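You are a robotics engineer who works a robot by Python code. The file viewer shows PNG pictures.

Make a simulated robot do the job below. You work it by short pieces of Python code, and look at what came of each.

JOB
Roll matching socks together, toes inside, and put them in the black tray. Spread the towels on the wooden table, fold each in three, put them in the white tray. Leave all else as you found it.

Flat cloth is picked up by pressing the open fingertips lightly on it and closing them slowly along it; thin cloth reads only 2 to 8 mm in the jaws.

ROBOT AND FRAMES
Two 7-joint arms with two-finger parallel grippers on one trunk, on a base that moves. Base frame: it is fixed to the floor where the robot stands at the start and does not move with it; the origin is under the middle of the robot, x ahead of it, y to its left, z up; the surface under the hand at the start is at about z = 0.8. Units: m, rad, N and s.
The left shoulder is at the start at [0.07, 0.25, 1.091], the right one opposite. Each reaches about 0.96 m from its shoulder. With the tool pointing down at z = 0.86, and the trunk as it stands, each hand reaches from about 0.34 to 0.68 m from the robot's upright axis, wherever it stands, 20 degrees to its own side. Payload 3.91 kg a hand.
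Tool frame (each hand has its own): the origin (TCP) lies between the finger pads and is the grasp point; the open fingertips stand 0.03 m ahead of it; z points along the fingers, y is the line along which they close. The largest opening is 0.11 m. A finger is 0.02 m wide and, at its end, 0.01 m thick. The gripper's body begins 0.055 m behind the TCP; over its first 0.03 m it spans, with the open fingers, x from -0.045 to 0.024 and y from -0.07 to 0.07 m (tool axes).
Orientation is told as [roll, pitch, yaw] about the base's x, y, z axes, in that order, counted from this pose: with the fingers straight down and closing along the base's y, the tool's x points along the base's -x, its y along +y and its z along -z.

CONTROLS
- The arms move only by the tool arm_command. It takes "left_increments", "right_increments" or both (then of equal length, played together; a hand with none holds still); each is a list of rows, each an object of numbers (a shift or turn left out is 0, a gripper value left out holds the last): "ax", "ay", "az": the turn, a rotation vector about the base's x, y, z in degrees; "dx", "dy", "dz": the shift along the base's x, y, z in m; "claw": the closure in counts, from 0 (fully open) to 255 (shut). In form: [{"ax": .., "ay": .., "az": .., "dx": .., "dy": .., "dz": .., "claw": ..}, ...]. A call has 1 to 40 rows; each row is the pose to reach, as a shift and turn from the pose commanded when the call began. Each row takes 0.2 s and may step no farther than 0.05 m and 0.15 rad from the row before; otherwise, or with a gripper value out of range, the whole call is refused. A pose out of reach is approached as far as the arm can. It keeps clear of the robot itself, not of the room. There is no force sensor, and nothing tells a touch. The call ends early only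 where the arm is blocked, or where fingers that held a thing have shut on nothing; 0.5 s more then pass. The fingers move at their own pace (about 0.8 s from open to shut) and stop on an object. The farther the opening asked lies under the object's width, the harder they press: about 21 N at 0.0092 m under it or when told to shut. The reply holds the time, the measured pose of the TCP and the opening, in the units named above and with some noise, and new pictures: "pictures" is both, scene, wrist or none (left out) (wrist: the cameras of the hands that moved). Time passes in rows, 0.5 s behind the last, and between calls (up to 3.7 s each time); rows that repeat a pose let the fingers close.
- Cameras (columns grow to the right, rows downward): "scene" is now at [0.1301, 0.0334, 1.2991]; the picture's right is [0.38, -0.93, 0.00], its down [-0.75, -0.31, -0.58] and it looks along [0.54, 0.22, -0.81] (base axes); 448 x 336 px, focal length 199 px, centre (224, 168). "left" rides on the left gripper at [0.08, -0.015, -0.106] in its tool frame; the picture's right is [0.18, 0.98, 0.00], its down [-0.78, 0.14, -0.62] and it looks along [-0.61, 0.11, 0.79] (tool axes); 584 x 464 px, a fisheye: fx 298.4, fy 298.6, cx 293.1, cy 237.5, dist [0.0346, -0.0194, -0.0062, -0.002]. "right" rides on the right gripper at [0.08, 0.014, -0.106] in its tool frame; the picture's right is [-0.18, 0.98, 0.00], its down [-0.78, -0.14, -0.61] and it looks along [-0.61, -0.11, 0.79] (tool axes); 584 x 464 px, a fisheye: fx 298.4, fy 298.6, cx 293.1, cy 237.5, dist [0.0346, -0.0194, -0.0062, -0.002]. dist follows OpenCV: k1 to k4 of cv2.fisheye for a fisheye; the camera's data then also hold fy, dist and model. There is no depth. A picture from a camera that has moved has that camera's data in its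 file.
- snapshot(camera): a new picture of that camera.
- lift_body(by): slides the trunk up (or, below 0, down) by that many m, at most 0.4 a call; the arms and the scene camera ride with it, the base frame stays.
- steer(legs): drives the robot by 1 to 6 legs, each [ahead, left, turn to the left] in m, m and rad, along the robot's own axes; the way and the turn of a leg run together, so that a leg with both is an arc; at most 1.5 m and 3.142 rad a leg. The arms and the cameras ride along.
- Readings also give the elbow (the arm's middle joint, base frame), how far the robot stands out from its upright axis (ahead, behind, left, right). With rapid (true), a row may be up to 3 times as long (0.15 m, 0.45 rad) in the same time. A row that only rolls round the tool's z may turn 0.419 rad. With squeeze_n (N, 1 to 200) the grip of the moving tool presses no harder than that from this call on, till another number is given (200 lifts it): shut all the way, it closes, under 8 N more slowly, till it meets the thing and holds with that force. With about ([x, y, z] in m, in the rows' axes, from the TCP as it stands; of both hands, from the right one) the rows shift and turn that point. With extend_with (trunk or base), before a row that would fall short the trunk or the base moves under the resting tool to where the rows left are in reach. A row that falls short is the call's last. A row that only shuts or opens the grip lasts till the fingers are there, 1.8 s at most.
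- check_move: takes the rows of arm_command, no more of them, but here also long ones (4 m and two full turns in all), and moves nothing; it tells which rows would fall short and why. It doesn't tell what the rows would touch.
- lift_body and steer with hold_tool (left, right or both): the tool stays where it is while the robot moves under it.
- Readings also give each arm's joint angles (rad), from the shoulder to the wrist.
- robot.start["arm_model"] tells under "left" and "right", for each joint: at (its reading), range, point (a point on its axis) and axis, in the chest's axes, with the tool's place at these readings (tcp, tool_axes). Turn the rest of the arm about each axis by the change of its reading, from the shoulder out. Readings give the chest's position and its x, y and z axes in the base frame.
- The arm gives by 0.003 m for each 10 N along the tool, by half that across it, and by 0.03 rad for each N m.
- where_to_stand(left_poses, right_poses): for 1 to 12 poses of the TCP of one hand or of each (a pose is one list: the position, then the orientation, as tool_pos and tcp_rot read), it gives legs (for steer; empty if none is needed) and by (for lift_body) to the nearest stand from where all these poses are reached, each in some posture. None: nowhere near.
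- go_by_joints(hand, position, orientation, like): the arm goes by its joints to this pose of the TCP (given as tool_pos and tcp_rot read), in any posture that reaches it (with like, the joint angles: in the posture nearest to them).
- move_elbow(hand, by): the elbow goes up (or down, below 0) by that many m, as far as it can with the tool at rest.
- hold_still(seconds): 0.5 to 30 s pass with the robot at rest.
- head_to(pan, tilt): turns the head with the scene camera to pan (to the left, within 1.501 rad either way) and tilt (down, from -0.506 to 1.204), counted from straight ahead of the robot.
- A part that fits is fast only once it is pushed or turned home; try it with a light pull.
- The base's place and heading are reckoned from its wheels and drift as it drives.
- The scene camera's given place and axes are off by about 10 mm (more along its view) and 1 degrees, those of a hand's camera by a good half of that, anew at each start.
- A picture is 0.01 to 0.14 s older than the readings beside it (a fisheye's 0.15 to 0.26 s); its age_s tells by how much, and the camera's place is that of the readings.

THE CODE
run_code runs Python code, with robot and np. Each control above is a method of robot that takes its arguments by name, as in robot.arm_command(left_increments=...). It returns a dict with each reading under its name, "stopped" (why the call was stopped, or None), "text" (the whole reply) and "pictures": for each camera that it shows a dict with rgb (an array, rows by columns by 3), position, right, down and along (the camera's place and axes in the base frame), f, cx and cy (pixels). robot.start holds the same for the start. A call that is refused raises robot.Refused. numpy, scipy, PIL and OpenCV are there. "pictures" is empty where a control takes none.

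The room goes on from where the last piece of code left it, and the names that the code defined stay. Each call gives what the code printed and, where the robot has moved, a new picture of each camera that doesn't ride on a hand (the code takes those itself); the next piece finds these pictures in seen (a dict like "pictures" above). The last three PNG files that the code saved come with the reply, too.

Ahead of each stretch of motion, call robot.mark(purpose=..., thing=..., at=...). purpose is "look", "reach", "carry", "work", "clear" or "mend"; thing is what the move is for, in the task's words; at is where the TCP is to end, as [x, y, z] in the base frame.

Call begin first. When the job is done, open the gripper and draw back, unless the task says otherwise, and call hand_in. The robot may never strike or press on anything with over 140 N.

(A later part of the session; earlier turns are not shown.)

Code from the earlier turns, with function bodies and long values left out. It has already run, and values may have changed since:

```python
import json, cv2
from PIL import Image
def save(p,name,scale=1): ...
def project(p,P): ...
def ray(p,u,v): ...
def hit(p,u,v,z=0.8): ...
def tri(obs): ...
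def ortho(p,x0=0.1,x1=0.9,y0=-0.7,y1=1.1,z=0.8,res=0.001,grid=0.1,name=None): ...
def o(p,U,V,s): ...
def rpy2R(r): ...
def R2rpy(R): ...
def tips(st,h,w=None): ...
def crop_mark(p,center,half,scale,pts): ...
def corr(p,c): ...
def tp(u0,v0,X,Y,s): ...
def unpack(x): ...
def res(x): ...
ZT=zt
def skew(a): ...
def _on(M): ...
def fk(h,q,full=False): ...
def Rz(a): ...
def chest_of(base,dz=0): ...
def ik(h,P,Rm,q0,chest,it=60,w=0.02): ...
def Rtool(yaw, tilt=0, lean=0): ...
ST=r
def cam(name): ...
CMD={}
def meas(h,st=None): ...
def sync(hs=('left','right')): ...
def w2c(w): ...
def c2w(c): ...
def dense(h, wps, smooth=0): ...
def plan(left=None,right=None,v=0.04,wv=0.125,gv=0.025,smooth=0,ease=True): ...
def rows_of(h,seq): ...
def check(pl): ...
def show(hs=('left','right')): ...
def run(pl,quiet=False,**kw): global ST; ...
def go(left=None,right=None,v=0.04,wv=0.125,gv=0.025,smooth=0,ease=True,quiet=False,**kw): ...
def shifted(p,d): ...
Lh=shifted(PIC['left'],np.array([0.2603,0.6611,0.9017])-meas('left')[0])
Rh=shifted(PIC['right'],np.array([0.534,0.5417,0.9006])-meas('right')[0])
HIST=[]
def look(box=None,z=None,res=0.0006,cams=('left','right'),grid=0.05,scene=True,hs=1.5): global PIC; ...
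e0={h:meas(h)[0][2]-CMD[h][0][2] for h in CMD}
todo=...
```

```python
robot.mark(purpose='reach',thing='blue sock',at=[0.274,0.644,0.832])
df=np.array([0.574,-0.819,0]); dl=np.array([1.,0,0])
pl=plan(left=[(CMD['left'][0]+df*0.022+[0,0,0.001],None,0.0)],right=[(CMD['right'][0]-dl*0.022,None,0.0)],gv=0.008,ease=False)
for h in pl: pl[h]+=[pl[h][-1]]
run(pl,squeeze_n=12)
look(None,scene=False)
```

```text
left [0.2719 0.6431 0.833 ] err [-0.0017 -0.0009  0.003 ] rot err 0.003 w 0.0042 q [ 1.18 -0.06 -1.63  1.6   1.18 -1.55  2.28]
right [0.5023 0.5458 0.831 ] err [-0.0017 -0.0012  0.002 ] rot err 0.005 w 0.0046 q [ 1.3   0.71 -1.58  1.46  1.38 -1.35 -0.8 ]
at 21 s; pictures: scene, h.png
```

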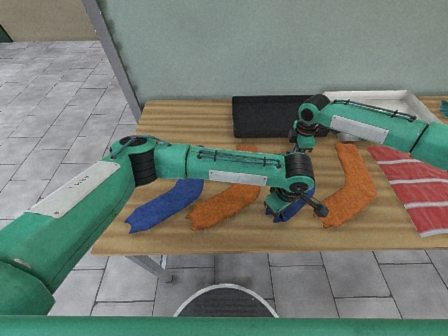

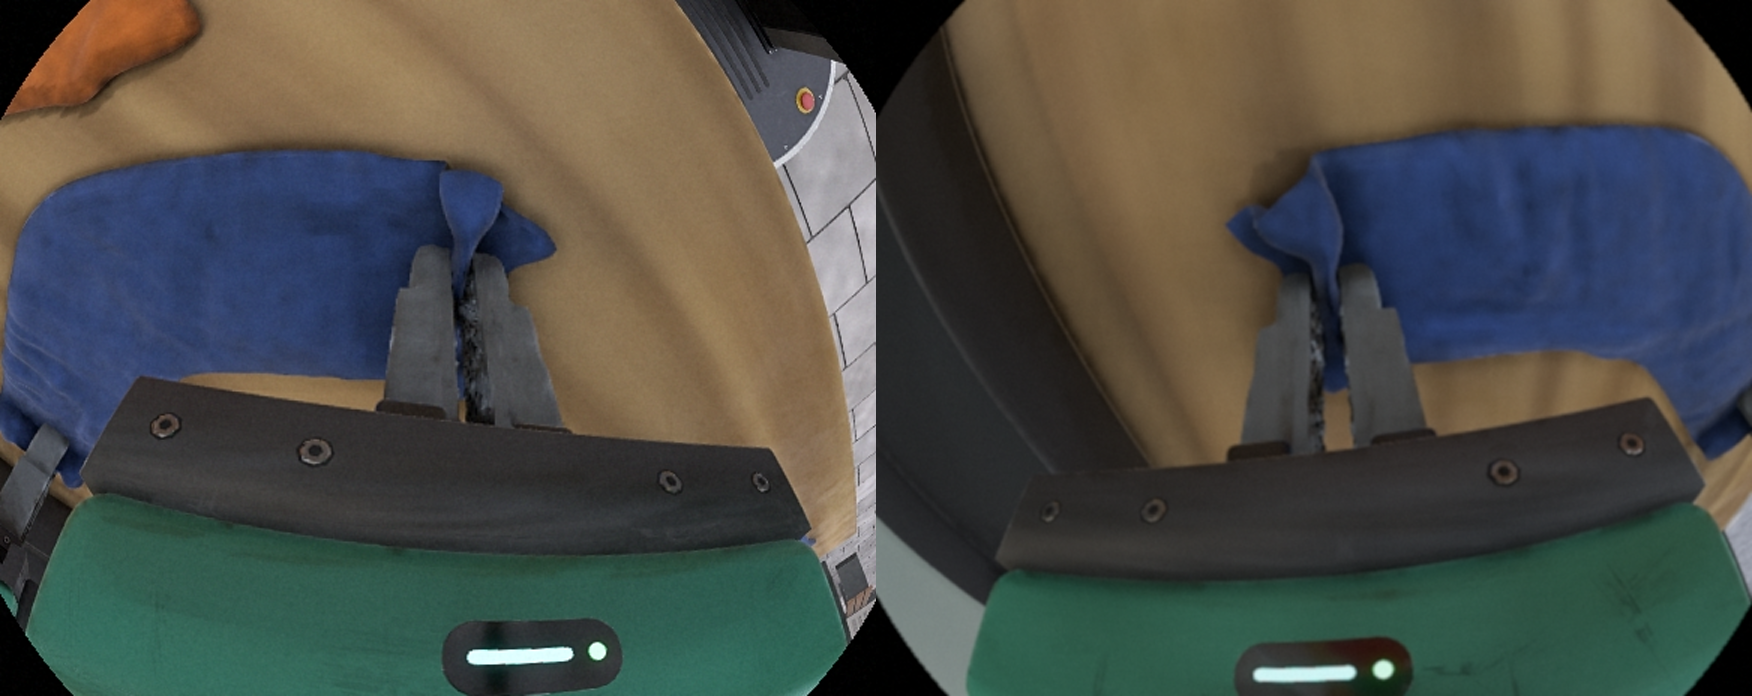

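```python
G0={h:CMD[h][0].copy() for h in CMD}
sh=np.array([-0.010,0.398,0]); n=np.array([0.39,0.92,0]); up=np.array([0,0,1.])
robot.mark(purpose='carry',thing='blue sock',at=list(G0['left']+sh+up*0.005))
wp={h:[(G0[h]+up*0.08-n*0.01,None,None),(G0[h]+up*0.145+[0,0.02,0],None,None),(G0[h]+sh-n*0.12+up*0.145,None,None),(G0[h]+sh-n*0.085+up*0.12,None,None)] for h in G0}
pl=plan(**wp,v=0.03,smooth=12); print(check(pl)); run(pl)
look((0.15,0.62,0.80,1.16),res=0.0007)
```

```text
every row is in reach
left [0.2289 0.9625 0.9511] err [-0.0016 -0.0013  0.0011] rot err 0.004 w 0.0044 q [ 1.31  0.8  -1.46  2.38  1.39 -1.66  2.17]
right [0.4603 0.8655 0.9501] err [-0.0005 -0.0013  0.0011] rot err 0.000 w 0.0046 q [ 1.47  0.14 -1.55  1.38  1.46 -1.56 -0.33]
at 26 s; pictures: scene, s.png, h.png, top.png
```

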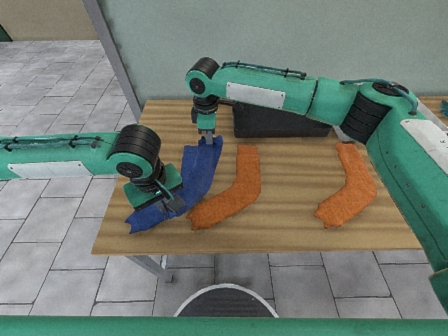

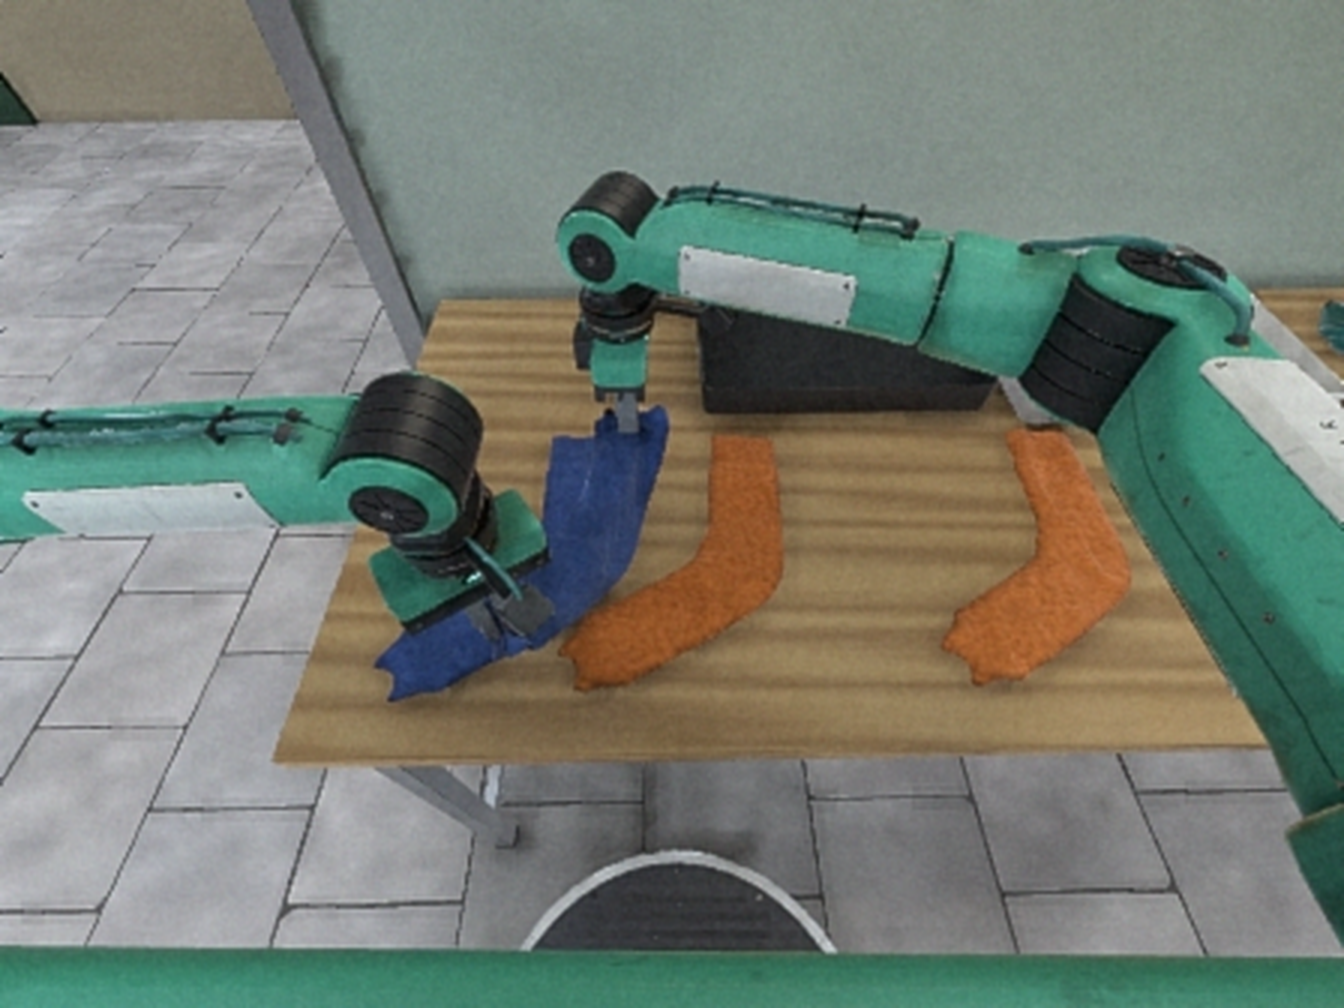

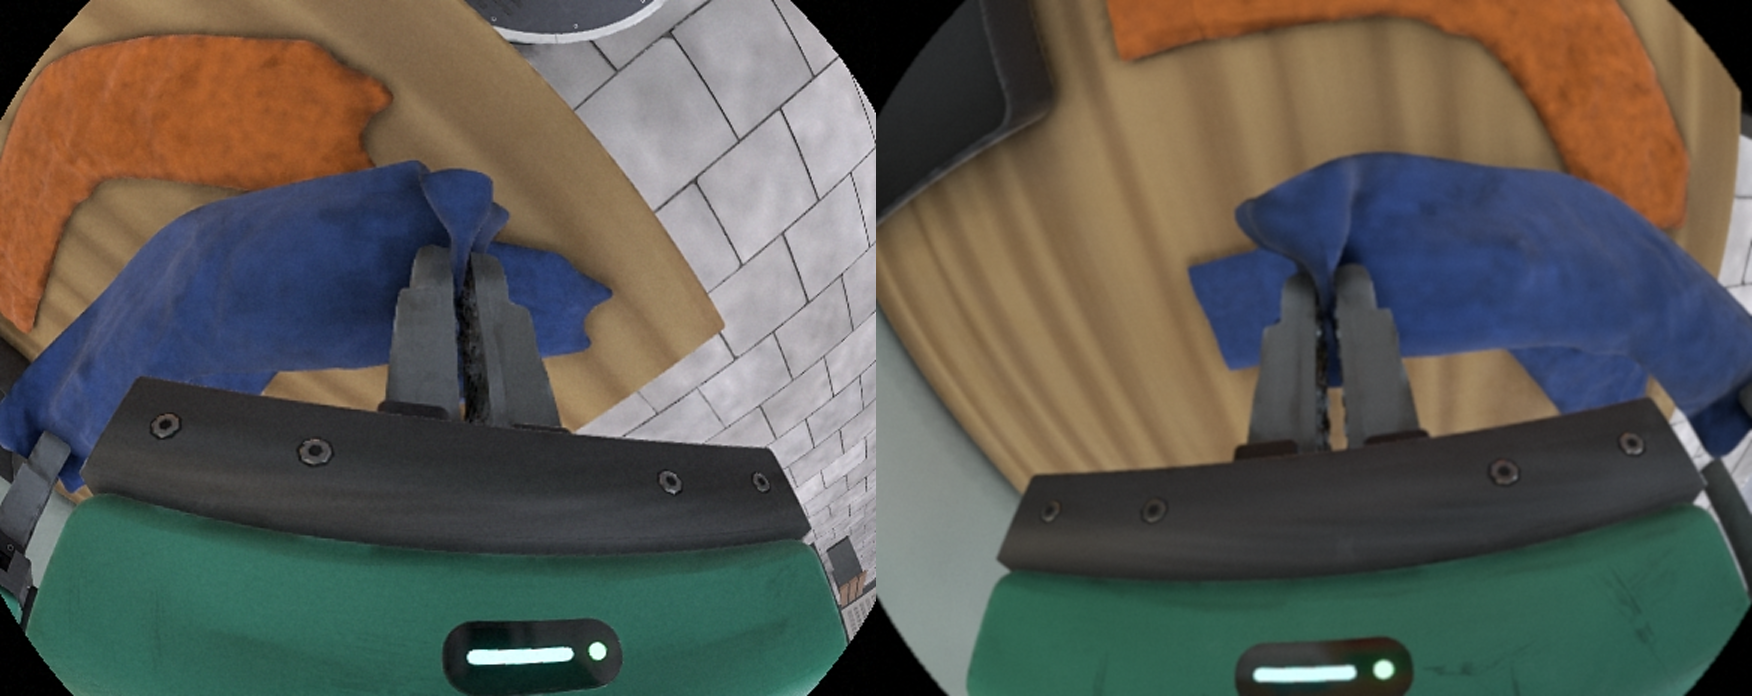

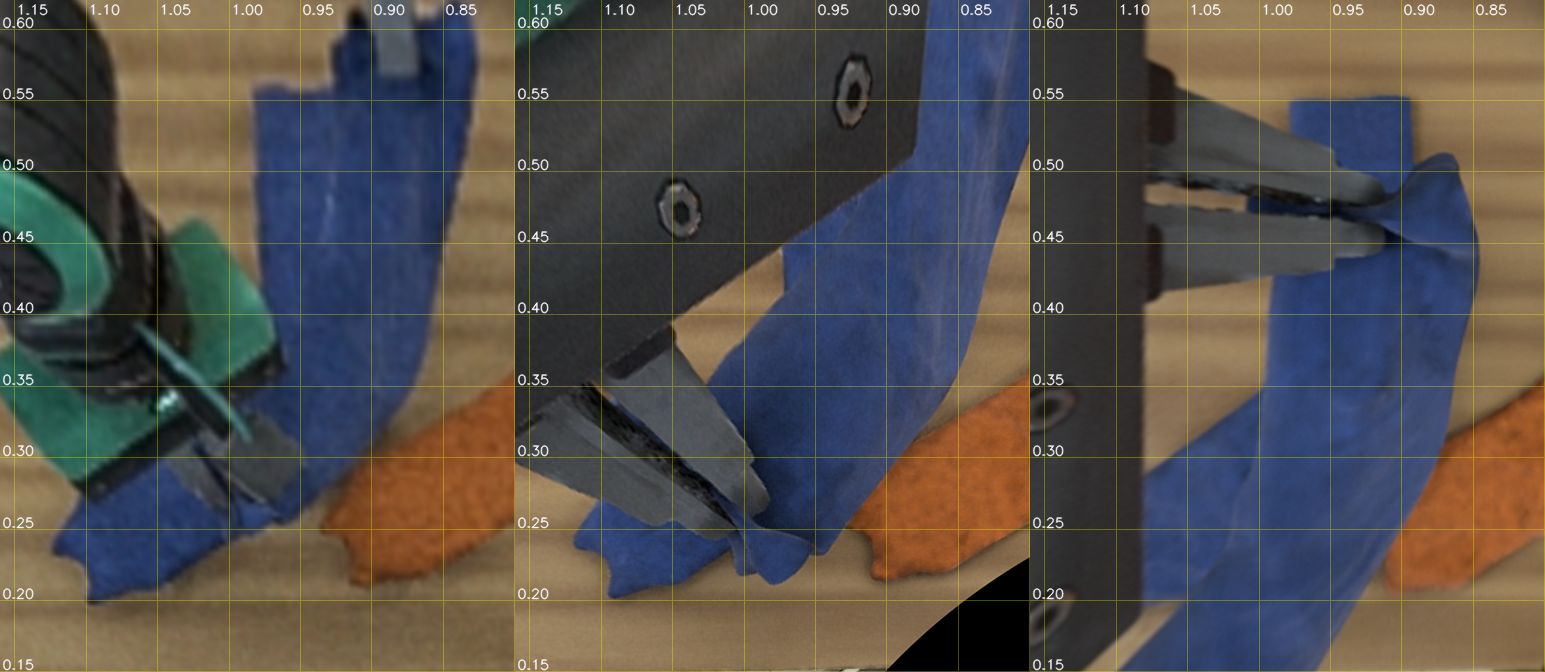

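```python
SH={'left':np.array([-0.008,0.398,0]),'right':np.array([-0.011,0.390,0])}
robot.mark(purpose='carry',thing='blue sock',at=list(G0['left']+SH['left']+up*0.008))
wp={h:[(G0[h]+SH[h]-n*0.060+up*0.085,None,None),(G0[h]+SH[h]-n*0.018+up*0.048,None,None),(G0[h]+SH[h]+up*0.008,None,None)] for h in G0}
go(**wp,v=0.02,smooth=12)
look((0.15,0.62,0.80,1.16),res=0.0007,scene=False)
```

```text
left [0.2636 1.0407 0.8389] err [-0.002  -0.0013  0.0009] rot err 0.002 w 0.0044 q [ 1.15  1.   -1.59  2.23  1.16 -1.42  1.87]
right [0.4918 0.9356 0.8378] err [-0.0012 -0.0014  0.0008] rot err 0.004 w 0.0046 q [ 1.33 -0.1  -1.63  0.97  1.39 -1.4  -0.47]
at 28 s; pictures: scene, h.png, top.png
```

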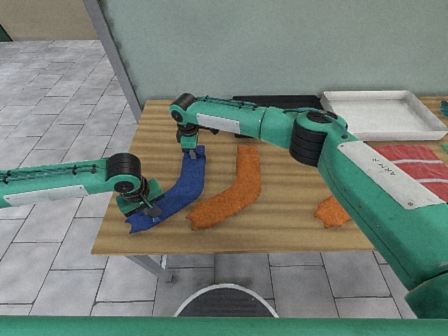

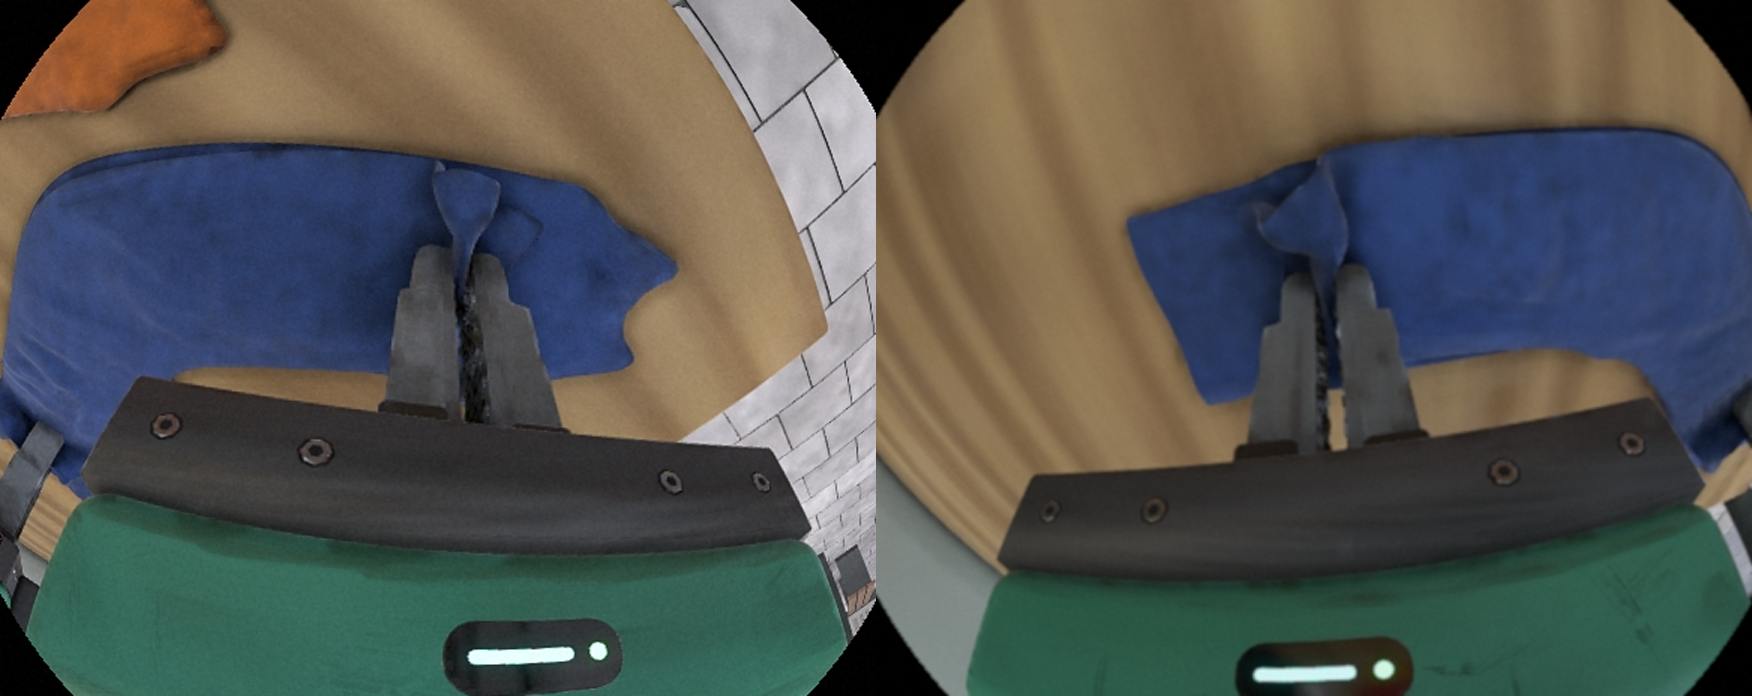

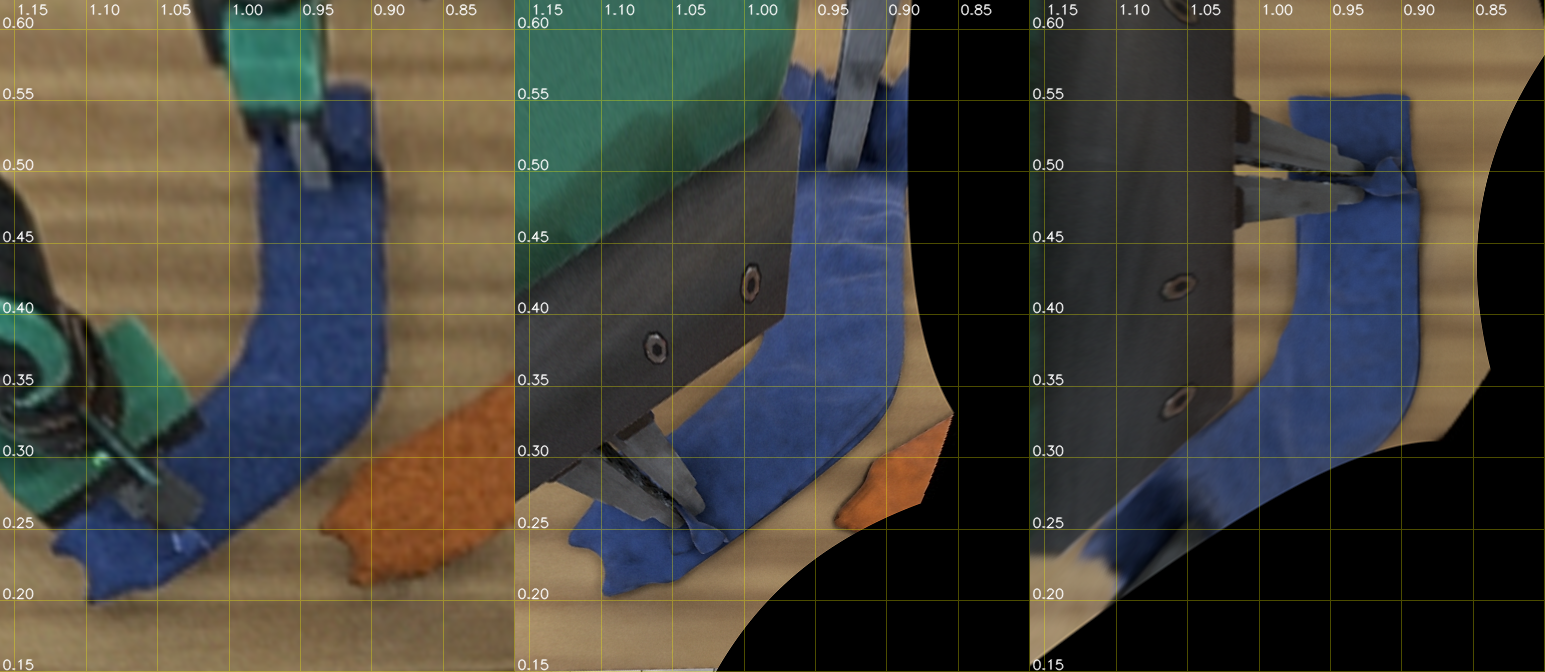

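```python
robot.mark(purpose='clear',thing='blue sock',at=list(CMD['left'][0]-df*0.025+up*0.05))
go(left=[(CMD['left'][0]-df*0.025,None,0.06),(CMD['left'][0]-df*0.025+up*0.05,None,0.06)],
   right=[(CMD['right'][0]+dl*0.025,None,0.06),(CMD['right'][0]+dl*0.025+up*0.05,None,0.06)],gv=0.015,v=0.03,ease=False)
look((0.15,0.62,0.80,1.16),res=0.0007,scene=False)
```

```text
left [0.2498 1.0615 0.889 ] err [-0.0015 -0.001   0.001 ] rot err 0.003 w 0.0596 q [ 1.21  1.09 -1.52  2.32  1.26 -1.49  1.85]
right [0.517  0.9361 0.8881] err [-0.001  -0.0009  0.0011] rot err 0.005 w 0.0603 q [ 1.39 -0.13 -1.57  0.89  1.41 -1.48 -0.54]
at 30 s; pictures: scene, h.png, top.png
```

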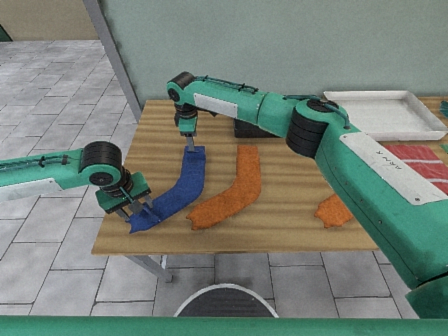

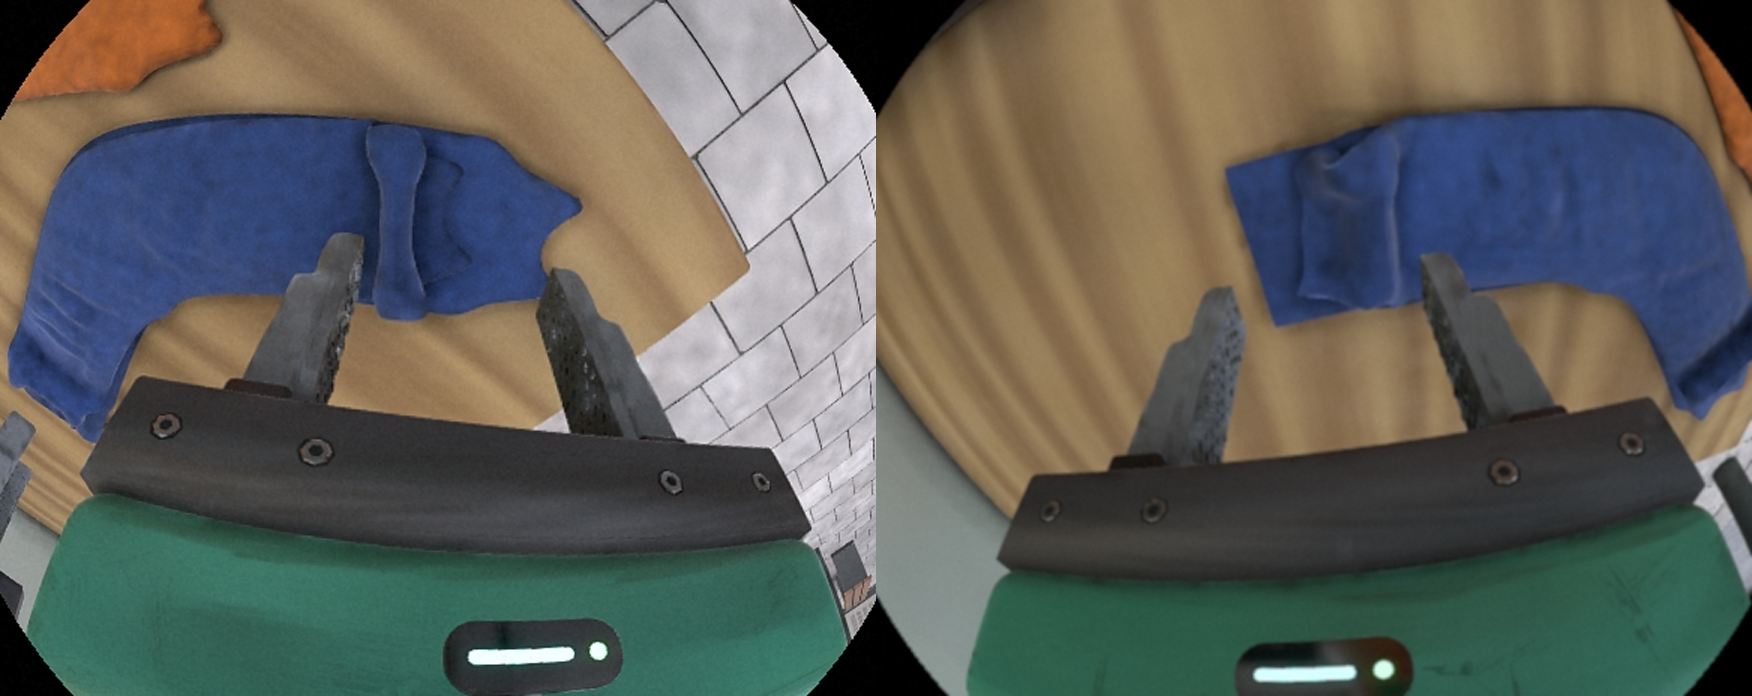

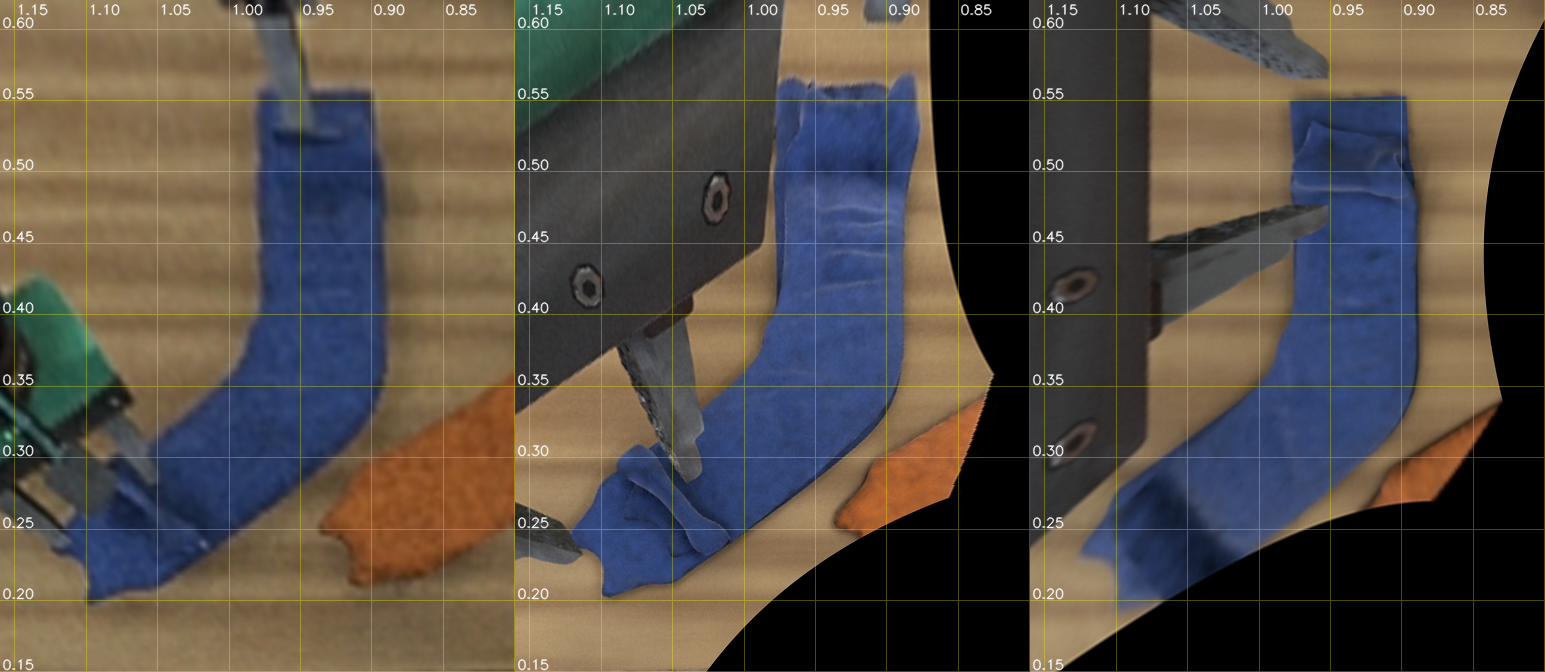

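```python
def zoom(p,u0,v0,u1,v1,s=4,gain=1.6):
    a=p['rgb'][v0:v1,u0:u1].astype(np.float32); a=255*(a/255)**(1/gain)
    return cv2.resize(a.clip(0,255).astype(np.uint8),None,fx=s,fy=s,interpolation=cv2.INTER_CUBIC)
Image.fromarray(np.hstack([zoom(PIC['left'],215,60,405,240),zoom(PIC['right'],215,60,405,240)])).save('z.png')
```

```text
at 30 s; pictures: z.png
```

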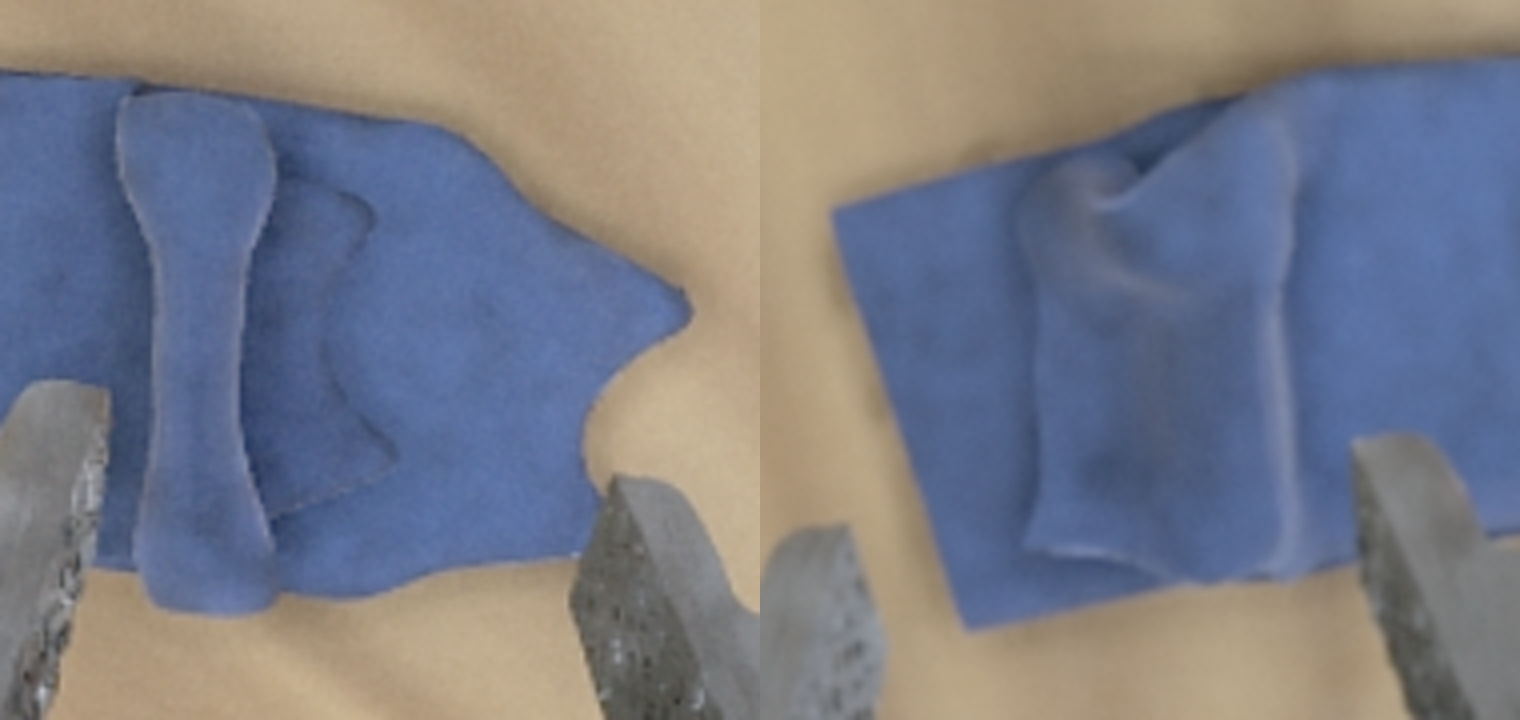

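```python
cL=G0['left']+SH['left']-df*0.004; cL[2]=0.8335
cR=np.array([0.498,0.938,0.8318])
robot.mark(purpose='work',thing='blue socks',at=list(cL-df*0.02))
go(left=[(cL+up*0.035,None,0.024),(cL,None,0.024)],right=[(cR+up*0.035,None,0.032),(cR,None,0.032)],v=0.02,smooth=10,squeeze_n=20)
go(left=[(cL-df*0.020,None,0.064)],right=[(cR+dl*0.016,None,0.064)],gv=0.008,ease=False)
look((0.15,0.62,0.80,1.16),res=0.0007,scene=False)
```

```text
left [0.2618 1.044  0.835 ] err [-0.0015 -0.0013  0.0015] rot err 0.004 w 0.0244 q [ 1.14  1.   -1.59  2.23  1.15 -1.41  1.87]
right [0.4966 0.9364 0.8332] err [-0.0014 -0.0016  0.0014] rot err 0.008 w 0.0317 q [ 1.32 -0.12 -1.62  0.93  1.38 -1.4  -0.5 ]
left [0.2499 1.0603 0.8347] err [-0.002  -0.0013  0.0012] rot err 0.005 w 0.0634 q [ 1.13  1.06 -1.59  2.26  1.14 -1.4   1.85]
right [0.5111 0.9366 0.833 ] err [-0.0029 -0.0014  0.0012] rot err 0.007 w 0.0634 q [ 1.32 -0.14 -1.61  0.85  1.39 -1.4  -0.56]
at 33 s; pictures: scene, h.png, top.png
```

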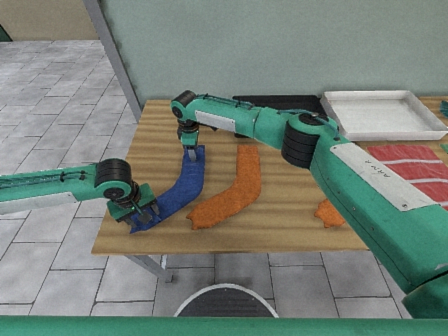

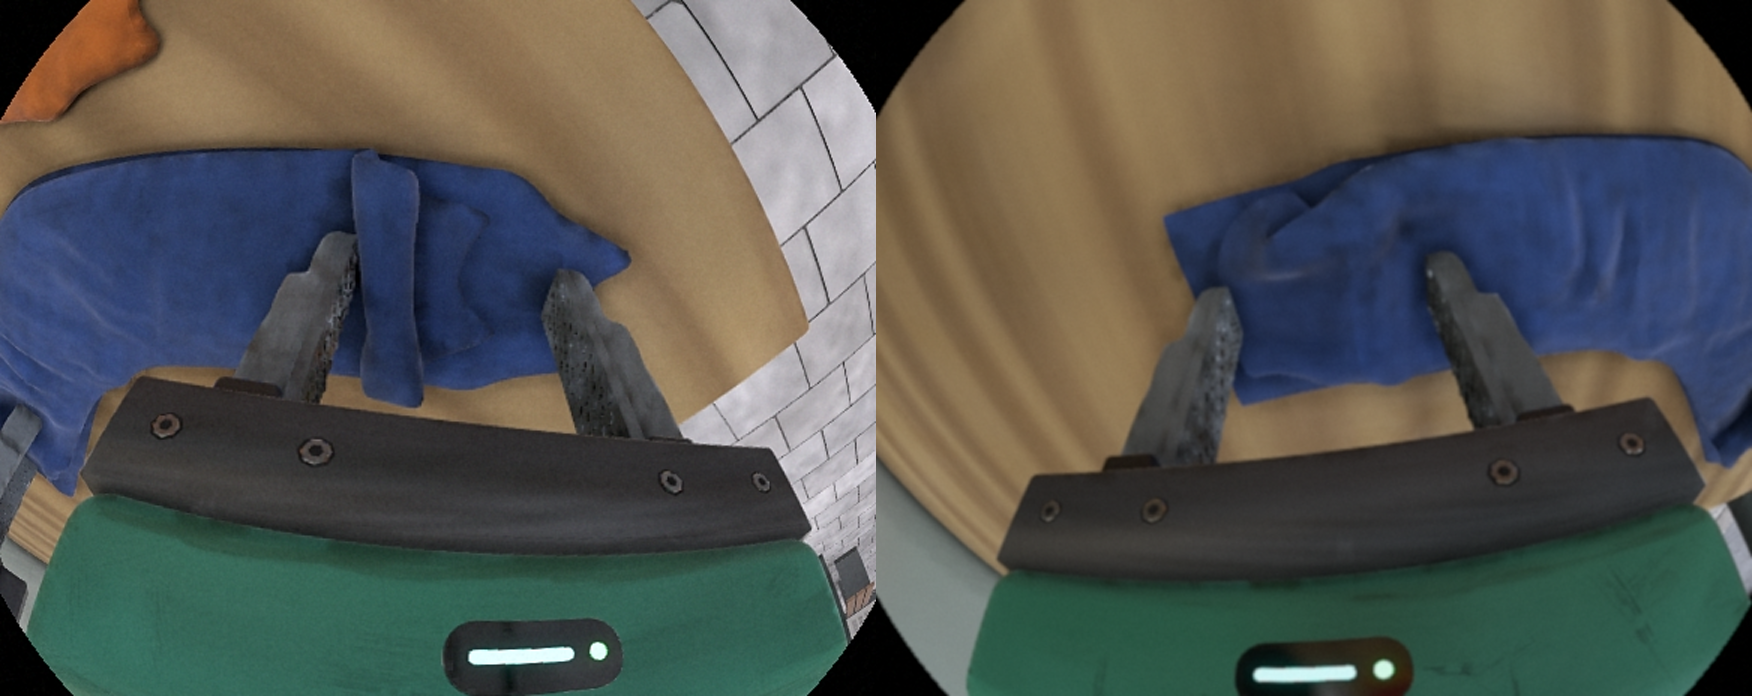

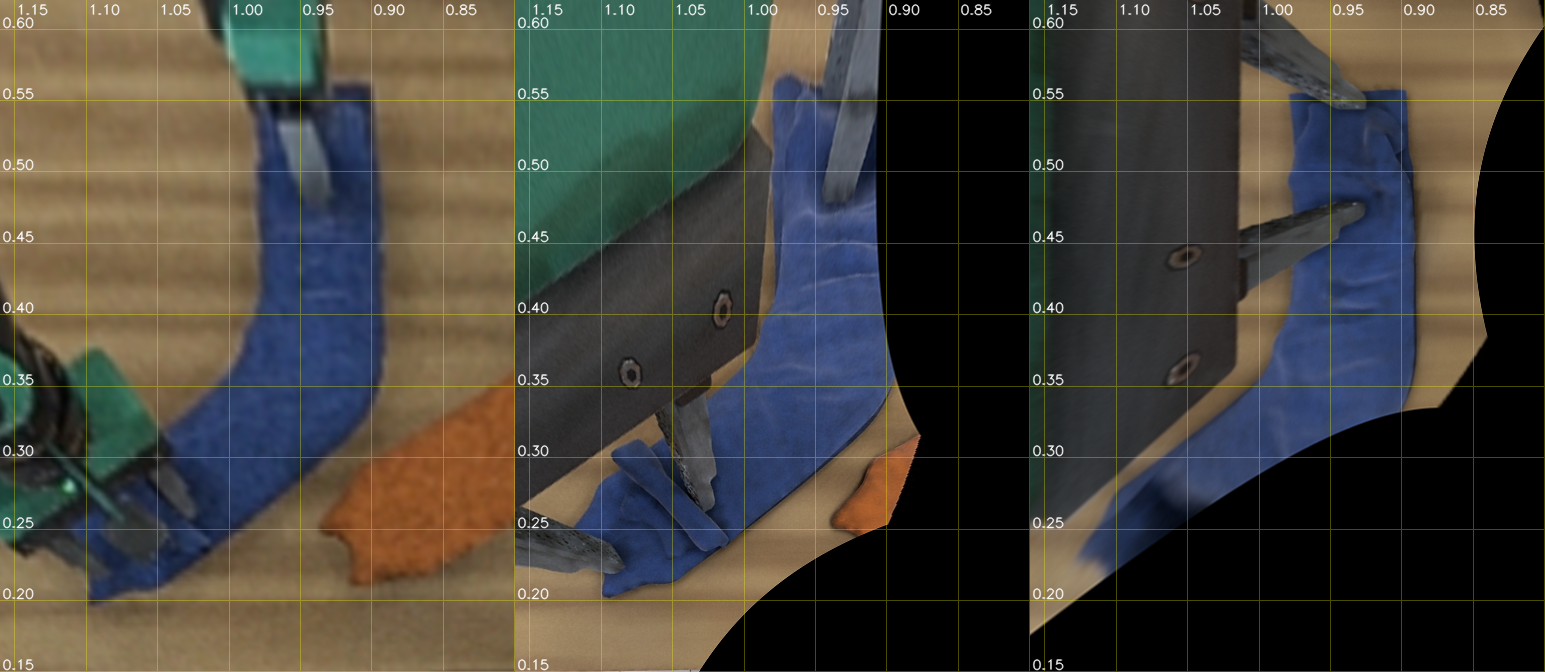

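```python
cL=G0['left']+SH['left']-df*0.005; cL[2]=0.8315
robot.mark(purpose='mend',thing='blue socks',at=list(cL-df*0.019))
PL=CMD['left'][0]; PR=CMD['right'][0]
go(left=[(PL+up*0.012,None,0.064),(cL+up*0.014,None,0.022),(cL,None,0.022)],
   right=[(PR+up*0.03,None,None),(PR+[-0.02,-0.09,0.11],None,None),(PR+[-0.03,-0.16,0.14],None,None)],v=0.035,gv=0.02,smooth=6)
go(left=[(cL-df*0.019,None,0.060)],gv=0.008,ease=False)
look((0.15,0.42,0.90,1.16),res=0.0005,scene=False,cams=('left',))
```

```text
left [0.2614 1.0448 0.834 ] err [-0.0014 -0.0013  0.0025] rot err 0.005 w 0.0202 q [ 1.13  1.01 -1.58  2.23  1.15 -1.41  1.86]
right [0.4828 0.7768 0.9726] err [-0.0012 -0.0012  0.0008] rot err 0.003 w 0.0634 q [ 1.5   0.33 -1.52  1.46  1.5  -1.58 -0.44]
left [0.2504 1.06   0.834 ] err [-0.0015 -0.0016  0.0025] rot err 0.006 w 0.0598 q [ 1.12  1.06 -1.58  2.26  1.13 -1.4   1.84]
at 38 s; pictures: scene, h.png, top.png
```

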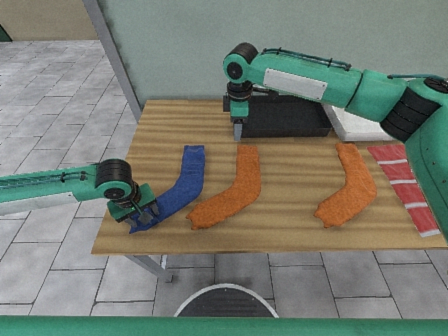

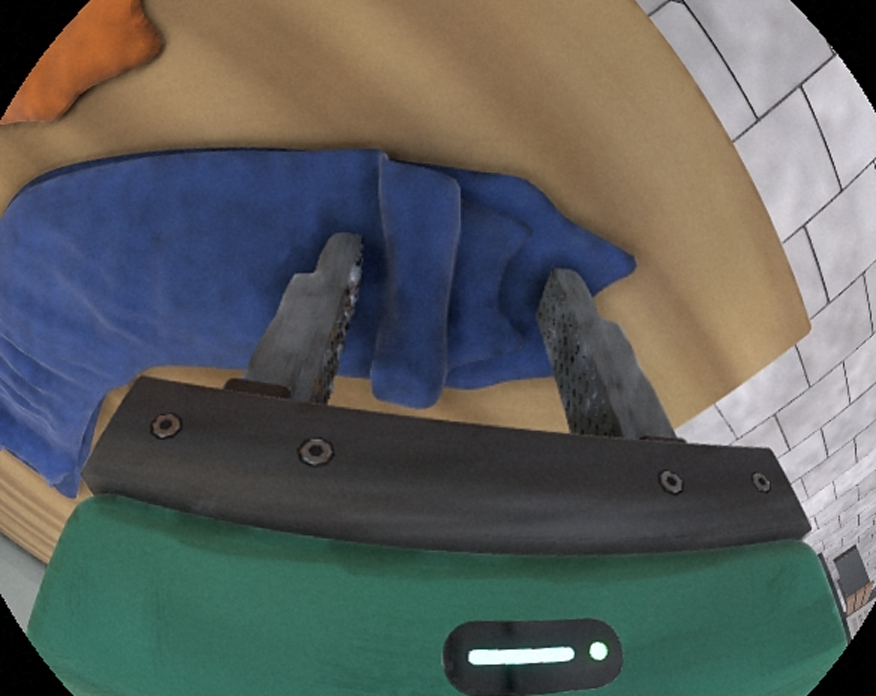

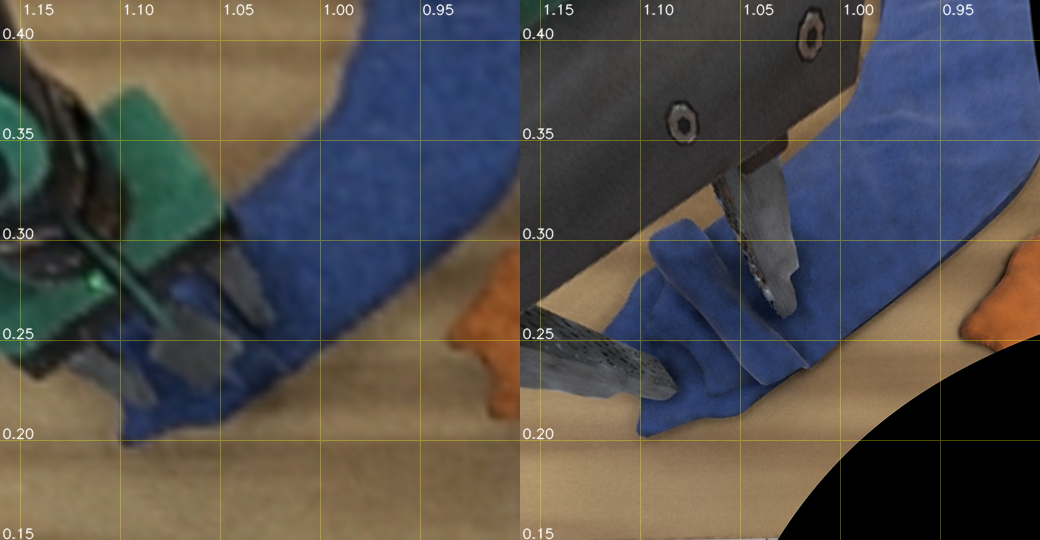

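```python
show()
ZTAB={'left':0.8005,'right':0.7987}
def tipw(h,xy,hgt,yaw,tilt=0,w=None,lean=0):
    Rm=Rtool(yaw,tilt,lean); tip=np.array([xy[0],xy[1],ZTAB[h]+hgt])
    return (tip-0.03*Rm[:,2],Rm,w)
C0=np.array([0.2652,1.042]); d2=df[:2]
def foot(s): return C0-d2*s
for s,t in[(-0.03,50),(0.01,-50),(-0.08,50),(-0.12,50)]:
    pl=plan(left=[tipw('left',foot(0.03),0.04,35,0,0.02),tipw('left',foot(s),0.02,35,t,0.02)])
    print(s,t,check(pl))
    q,e,m=ik('left',*tipw('left',foot(s),0.02,35,t)[:2],ST['left_joint angles'],chest_of((-0.15,0.805,0),0.1)); print(q.round(2),e,m)
```

```text
left [0.2504 1.06   0.834 ] err [-0.0015 -0.0016  0.0025] rot err 0.006 w 0.0598 q [ 1.12  1.06 -1.58  2.26  1.13 -1.4   1.84]
right [0.4827 0.7768 0.9728] err [-0.0013 -0.0012  0.001 ] rot err 0.003 w 0.0634 q [ 1.5   0.33 -1.52  1.46  1.5  -1.58 -0.44]
-0.03 50 every row is in reach
[ 1.55  0.34 -2.18  1.68  1.8  -1.78  1.92] 2.1500452372257746e-16 0.2285361322449495
0.01 -50 every row is in reach
[ 0.75  1.44 -1.51  2.28  0.87 -0.23  1.68] 7.656638149897888e-15 0.23449148455046265
-0.08 50 every row is in reach
[ 1.55  0.22 -2.17  1.54  1.85 -1.79  1.87] 1.8520406478224206e-16 0.21249586726542424
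-0.12 50 left hand would fall short: row 10 (row 10: the arm would meet the other arm; short by 0.012 m and 0.052 rad; the last pose is in reach with the trunk moved by 0.05 m; with extend_with the robot looks for a place from which the rows are in reach)
[ 1.54  0.13 -2.17  1.41  1.88 -1.82  1.83] 1.993718400970191e-16 0.1895905896261063
at 38 s; pictures: scene
```

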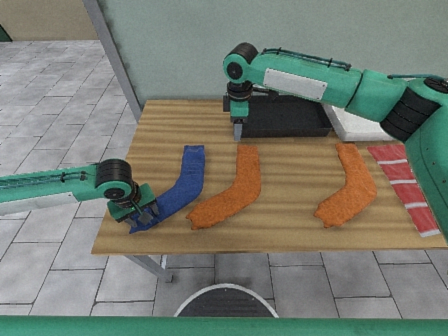

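```python
robot.mark(purpose='reach',thing='toes of the blue socks',at=list(tipw('left',foot(0.032),0,35)[0]))
PL=CMD['left'][0]
go(left=[(PL+up*0.02,None,0.058),tipw('left',foot(0.044),0.02,35,-3,0.030),tipw('left',foot(0.044),0.0005,35,-3,0.030)],v=0.02,gv=0.02,smooth=6)
pl=plan(left=[tipw('left',foot(0.032),0.0003,35,-3,0.0)],gv=0.007,ease=False); pl['left']+=[pl['left'][-1]]
run(pl,squeeze_n=12)
def lookh(h,box=None,s=2,res=0.0005):
    global PIC
    PIC={c:cam(c) for c in('scene',h)}; HIST.append((ST,PIC))
    a=zoom(PIC[h],40,0,560,330,s=2,gain=1.5)
    if box:
        b=ortho(PIC[h],*box,z=ZT,res=(box[1]-box[0])/660,grid=0.05)[:660]; b=(255*(b/255)**(1/1.5)).astype(np.uint8)
        a=np.hstack([a[:b.shape[0]],b])
    Image.fromarray(a).save('h.png')
lookh('left',(0.17,0.45,0.88,1.15))
```

```text
left [0.2373 1.0778 0.8341] err [-0.0017 -0.0015  0.0031] rot err 0.002 w 0.0302 q [ 1.1   1.15 -1.59  2.3   1.11 -1.32  1.81]
left [0.2448 1.0683 0.8347] err [-0.0011 -0.0012  0.0039] rot err 0.004 w 0.0 q [ 1.11  1.12 -1.58  2.28  1.12 -1.33  1.82]
at 41 s; pictures: scene, h.png
```

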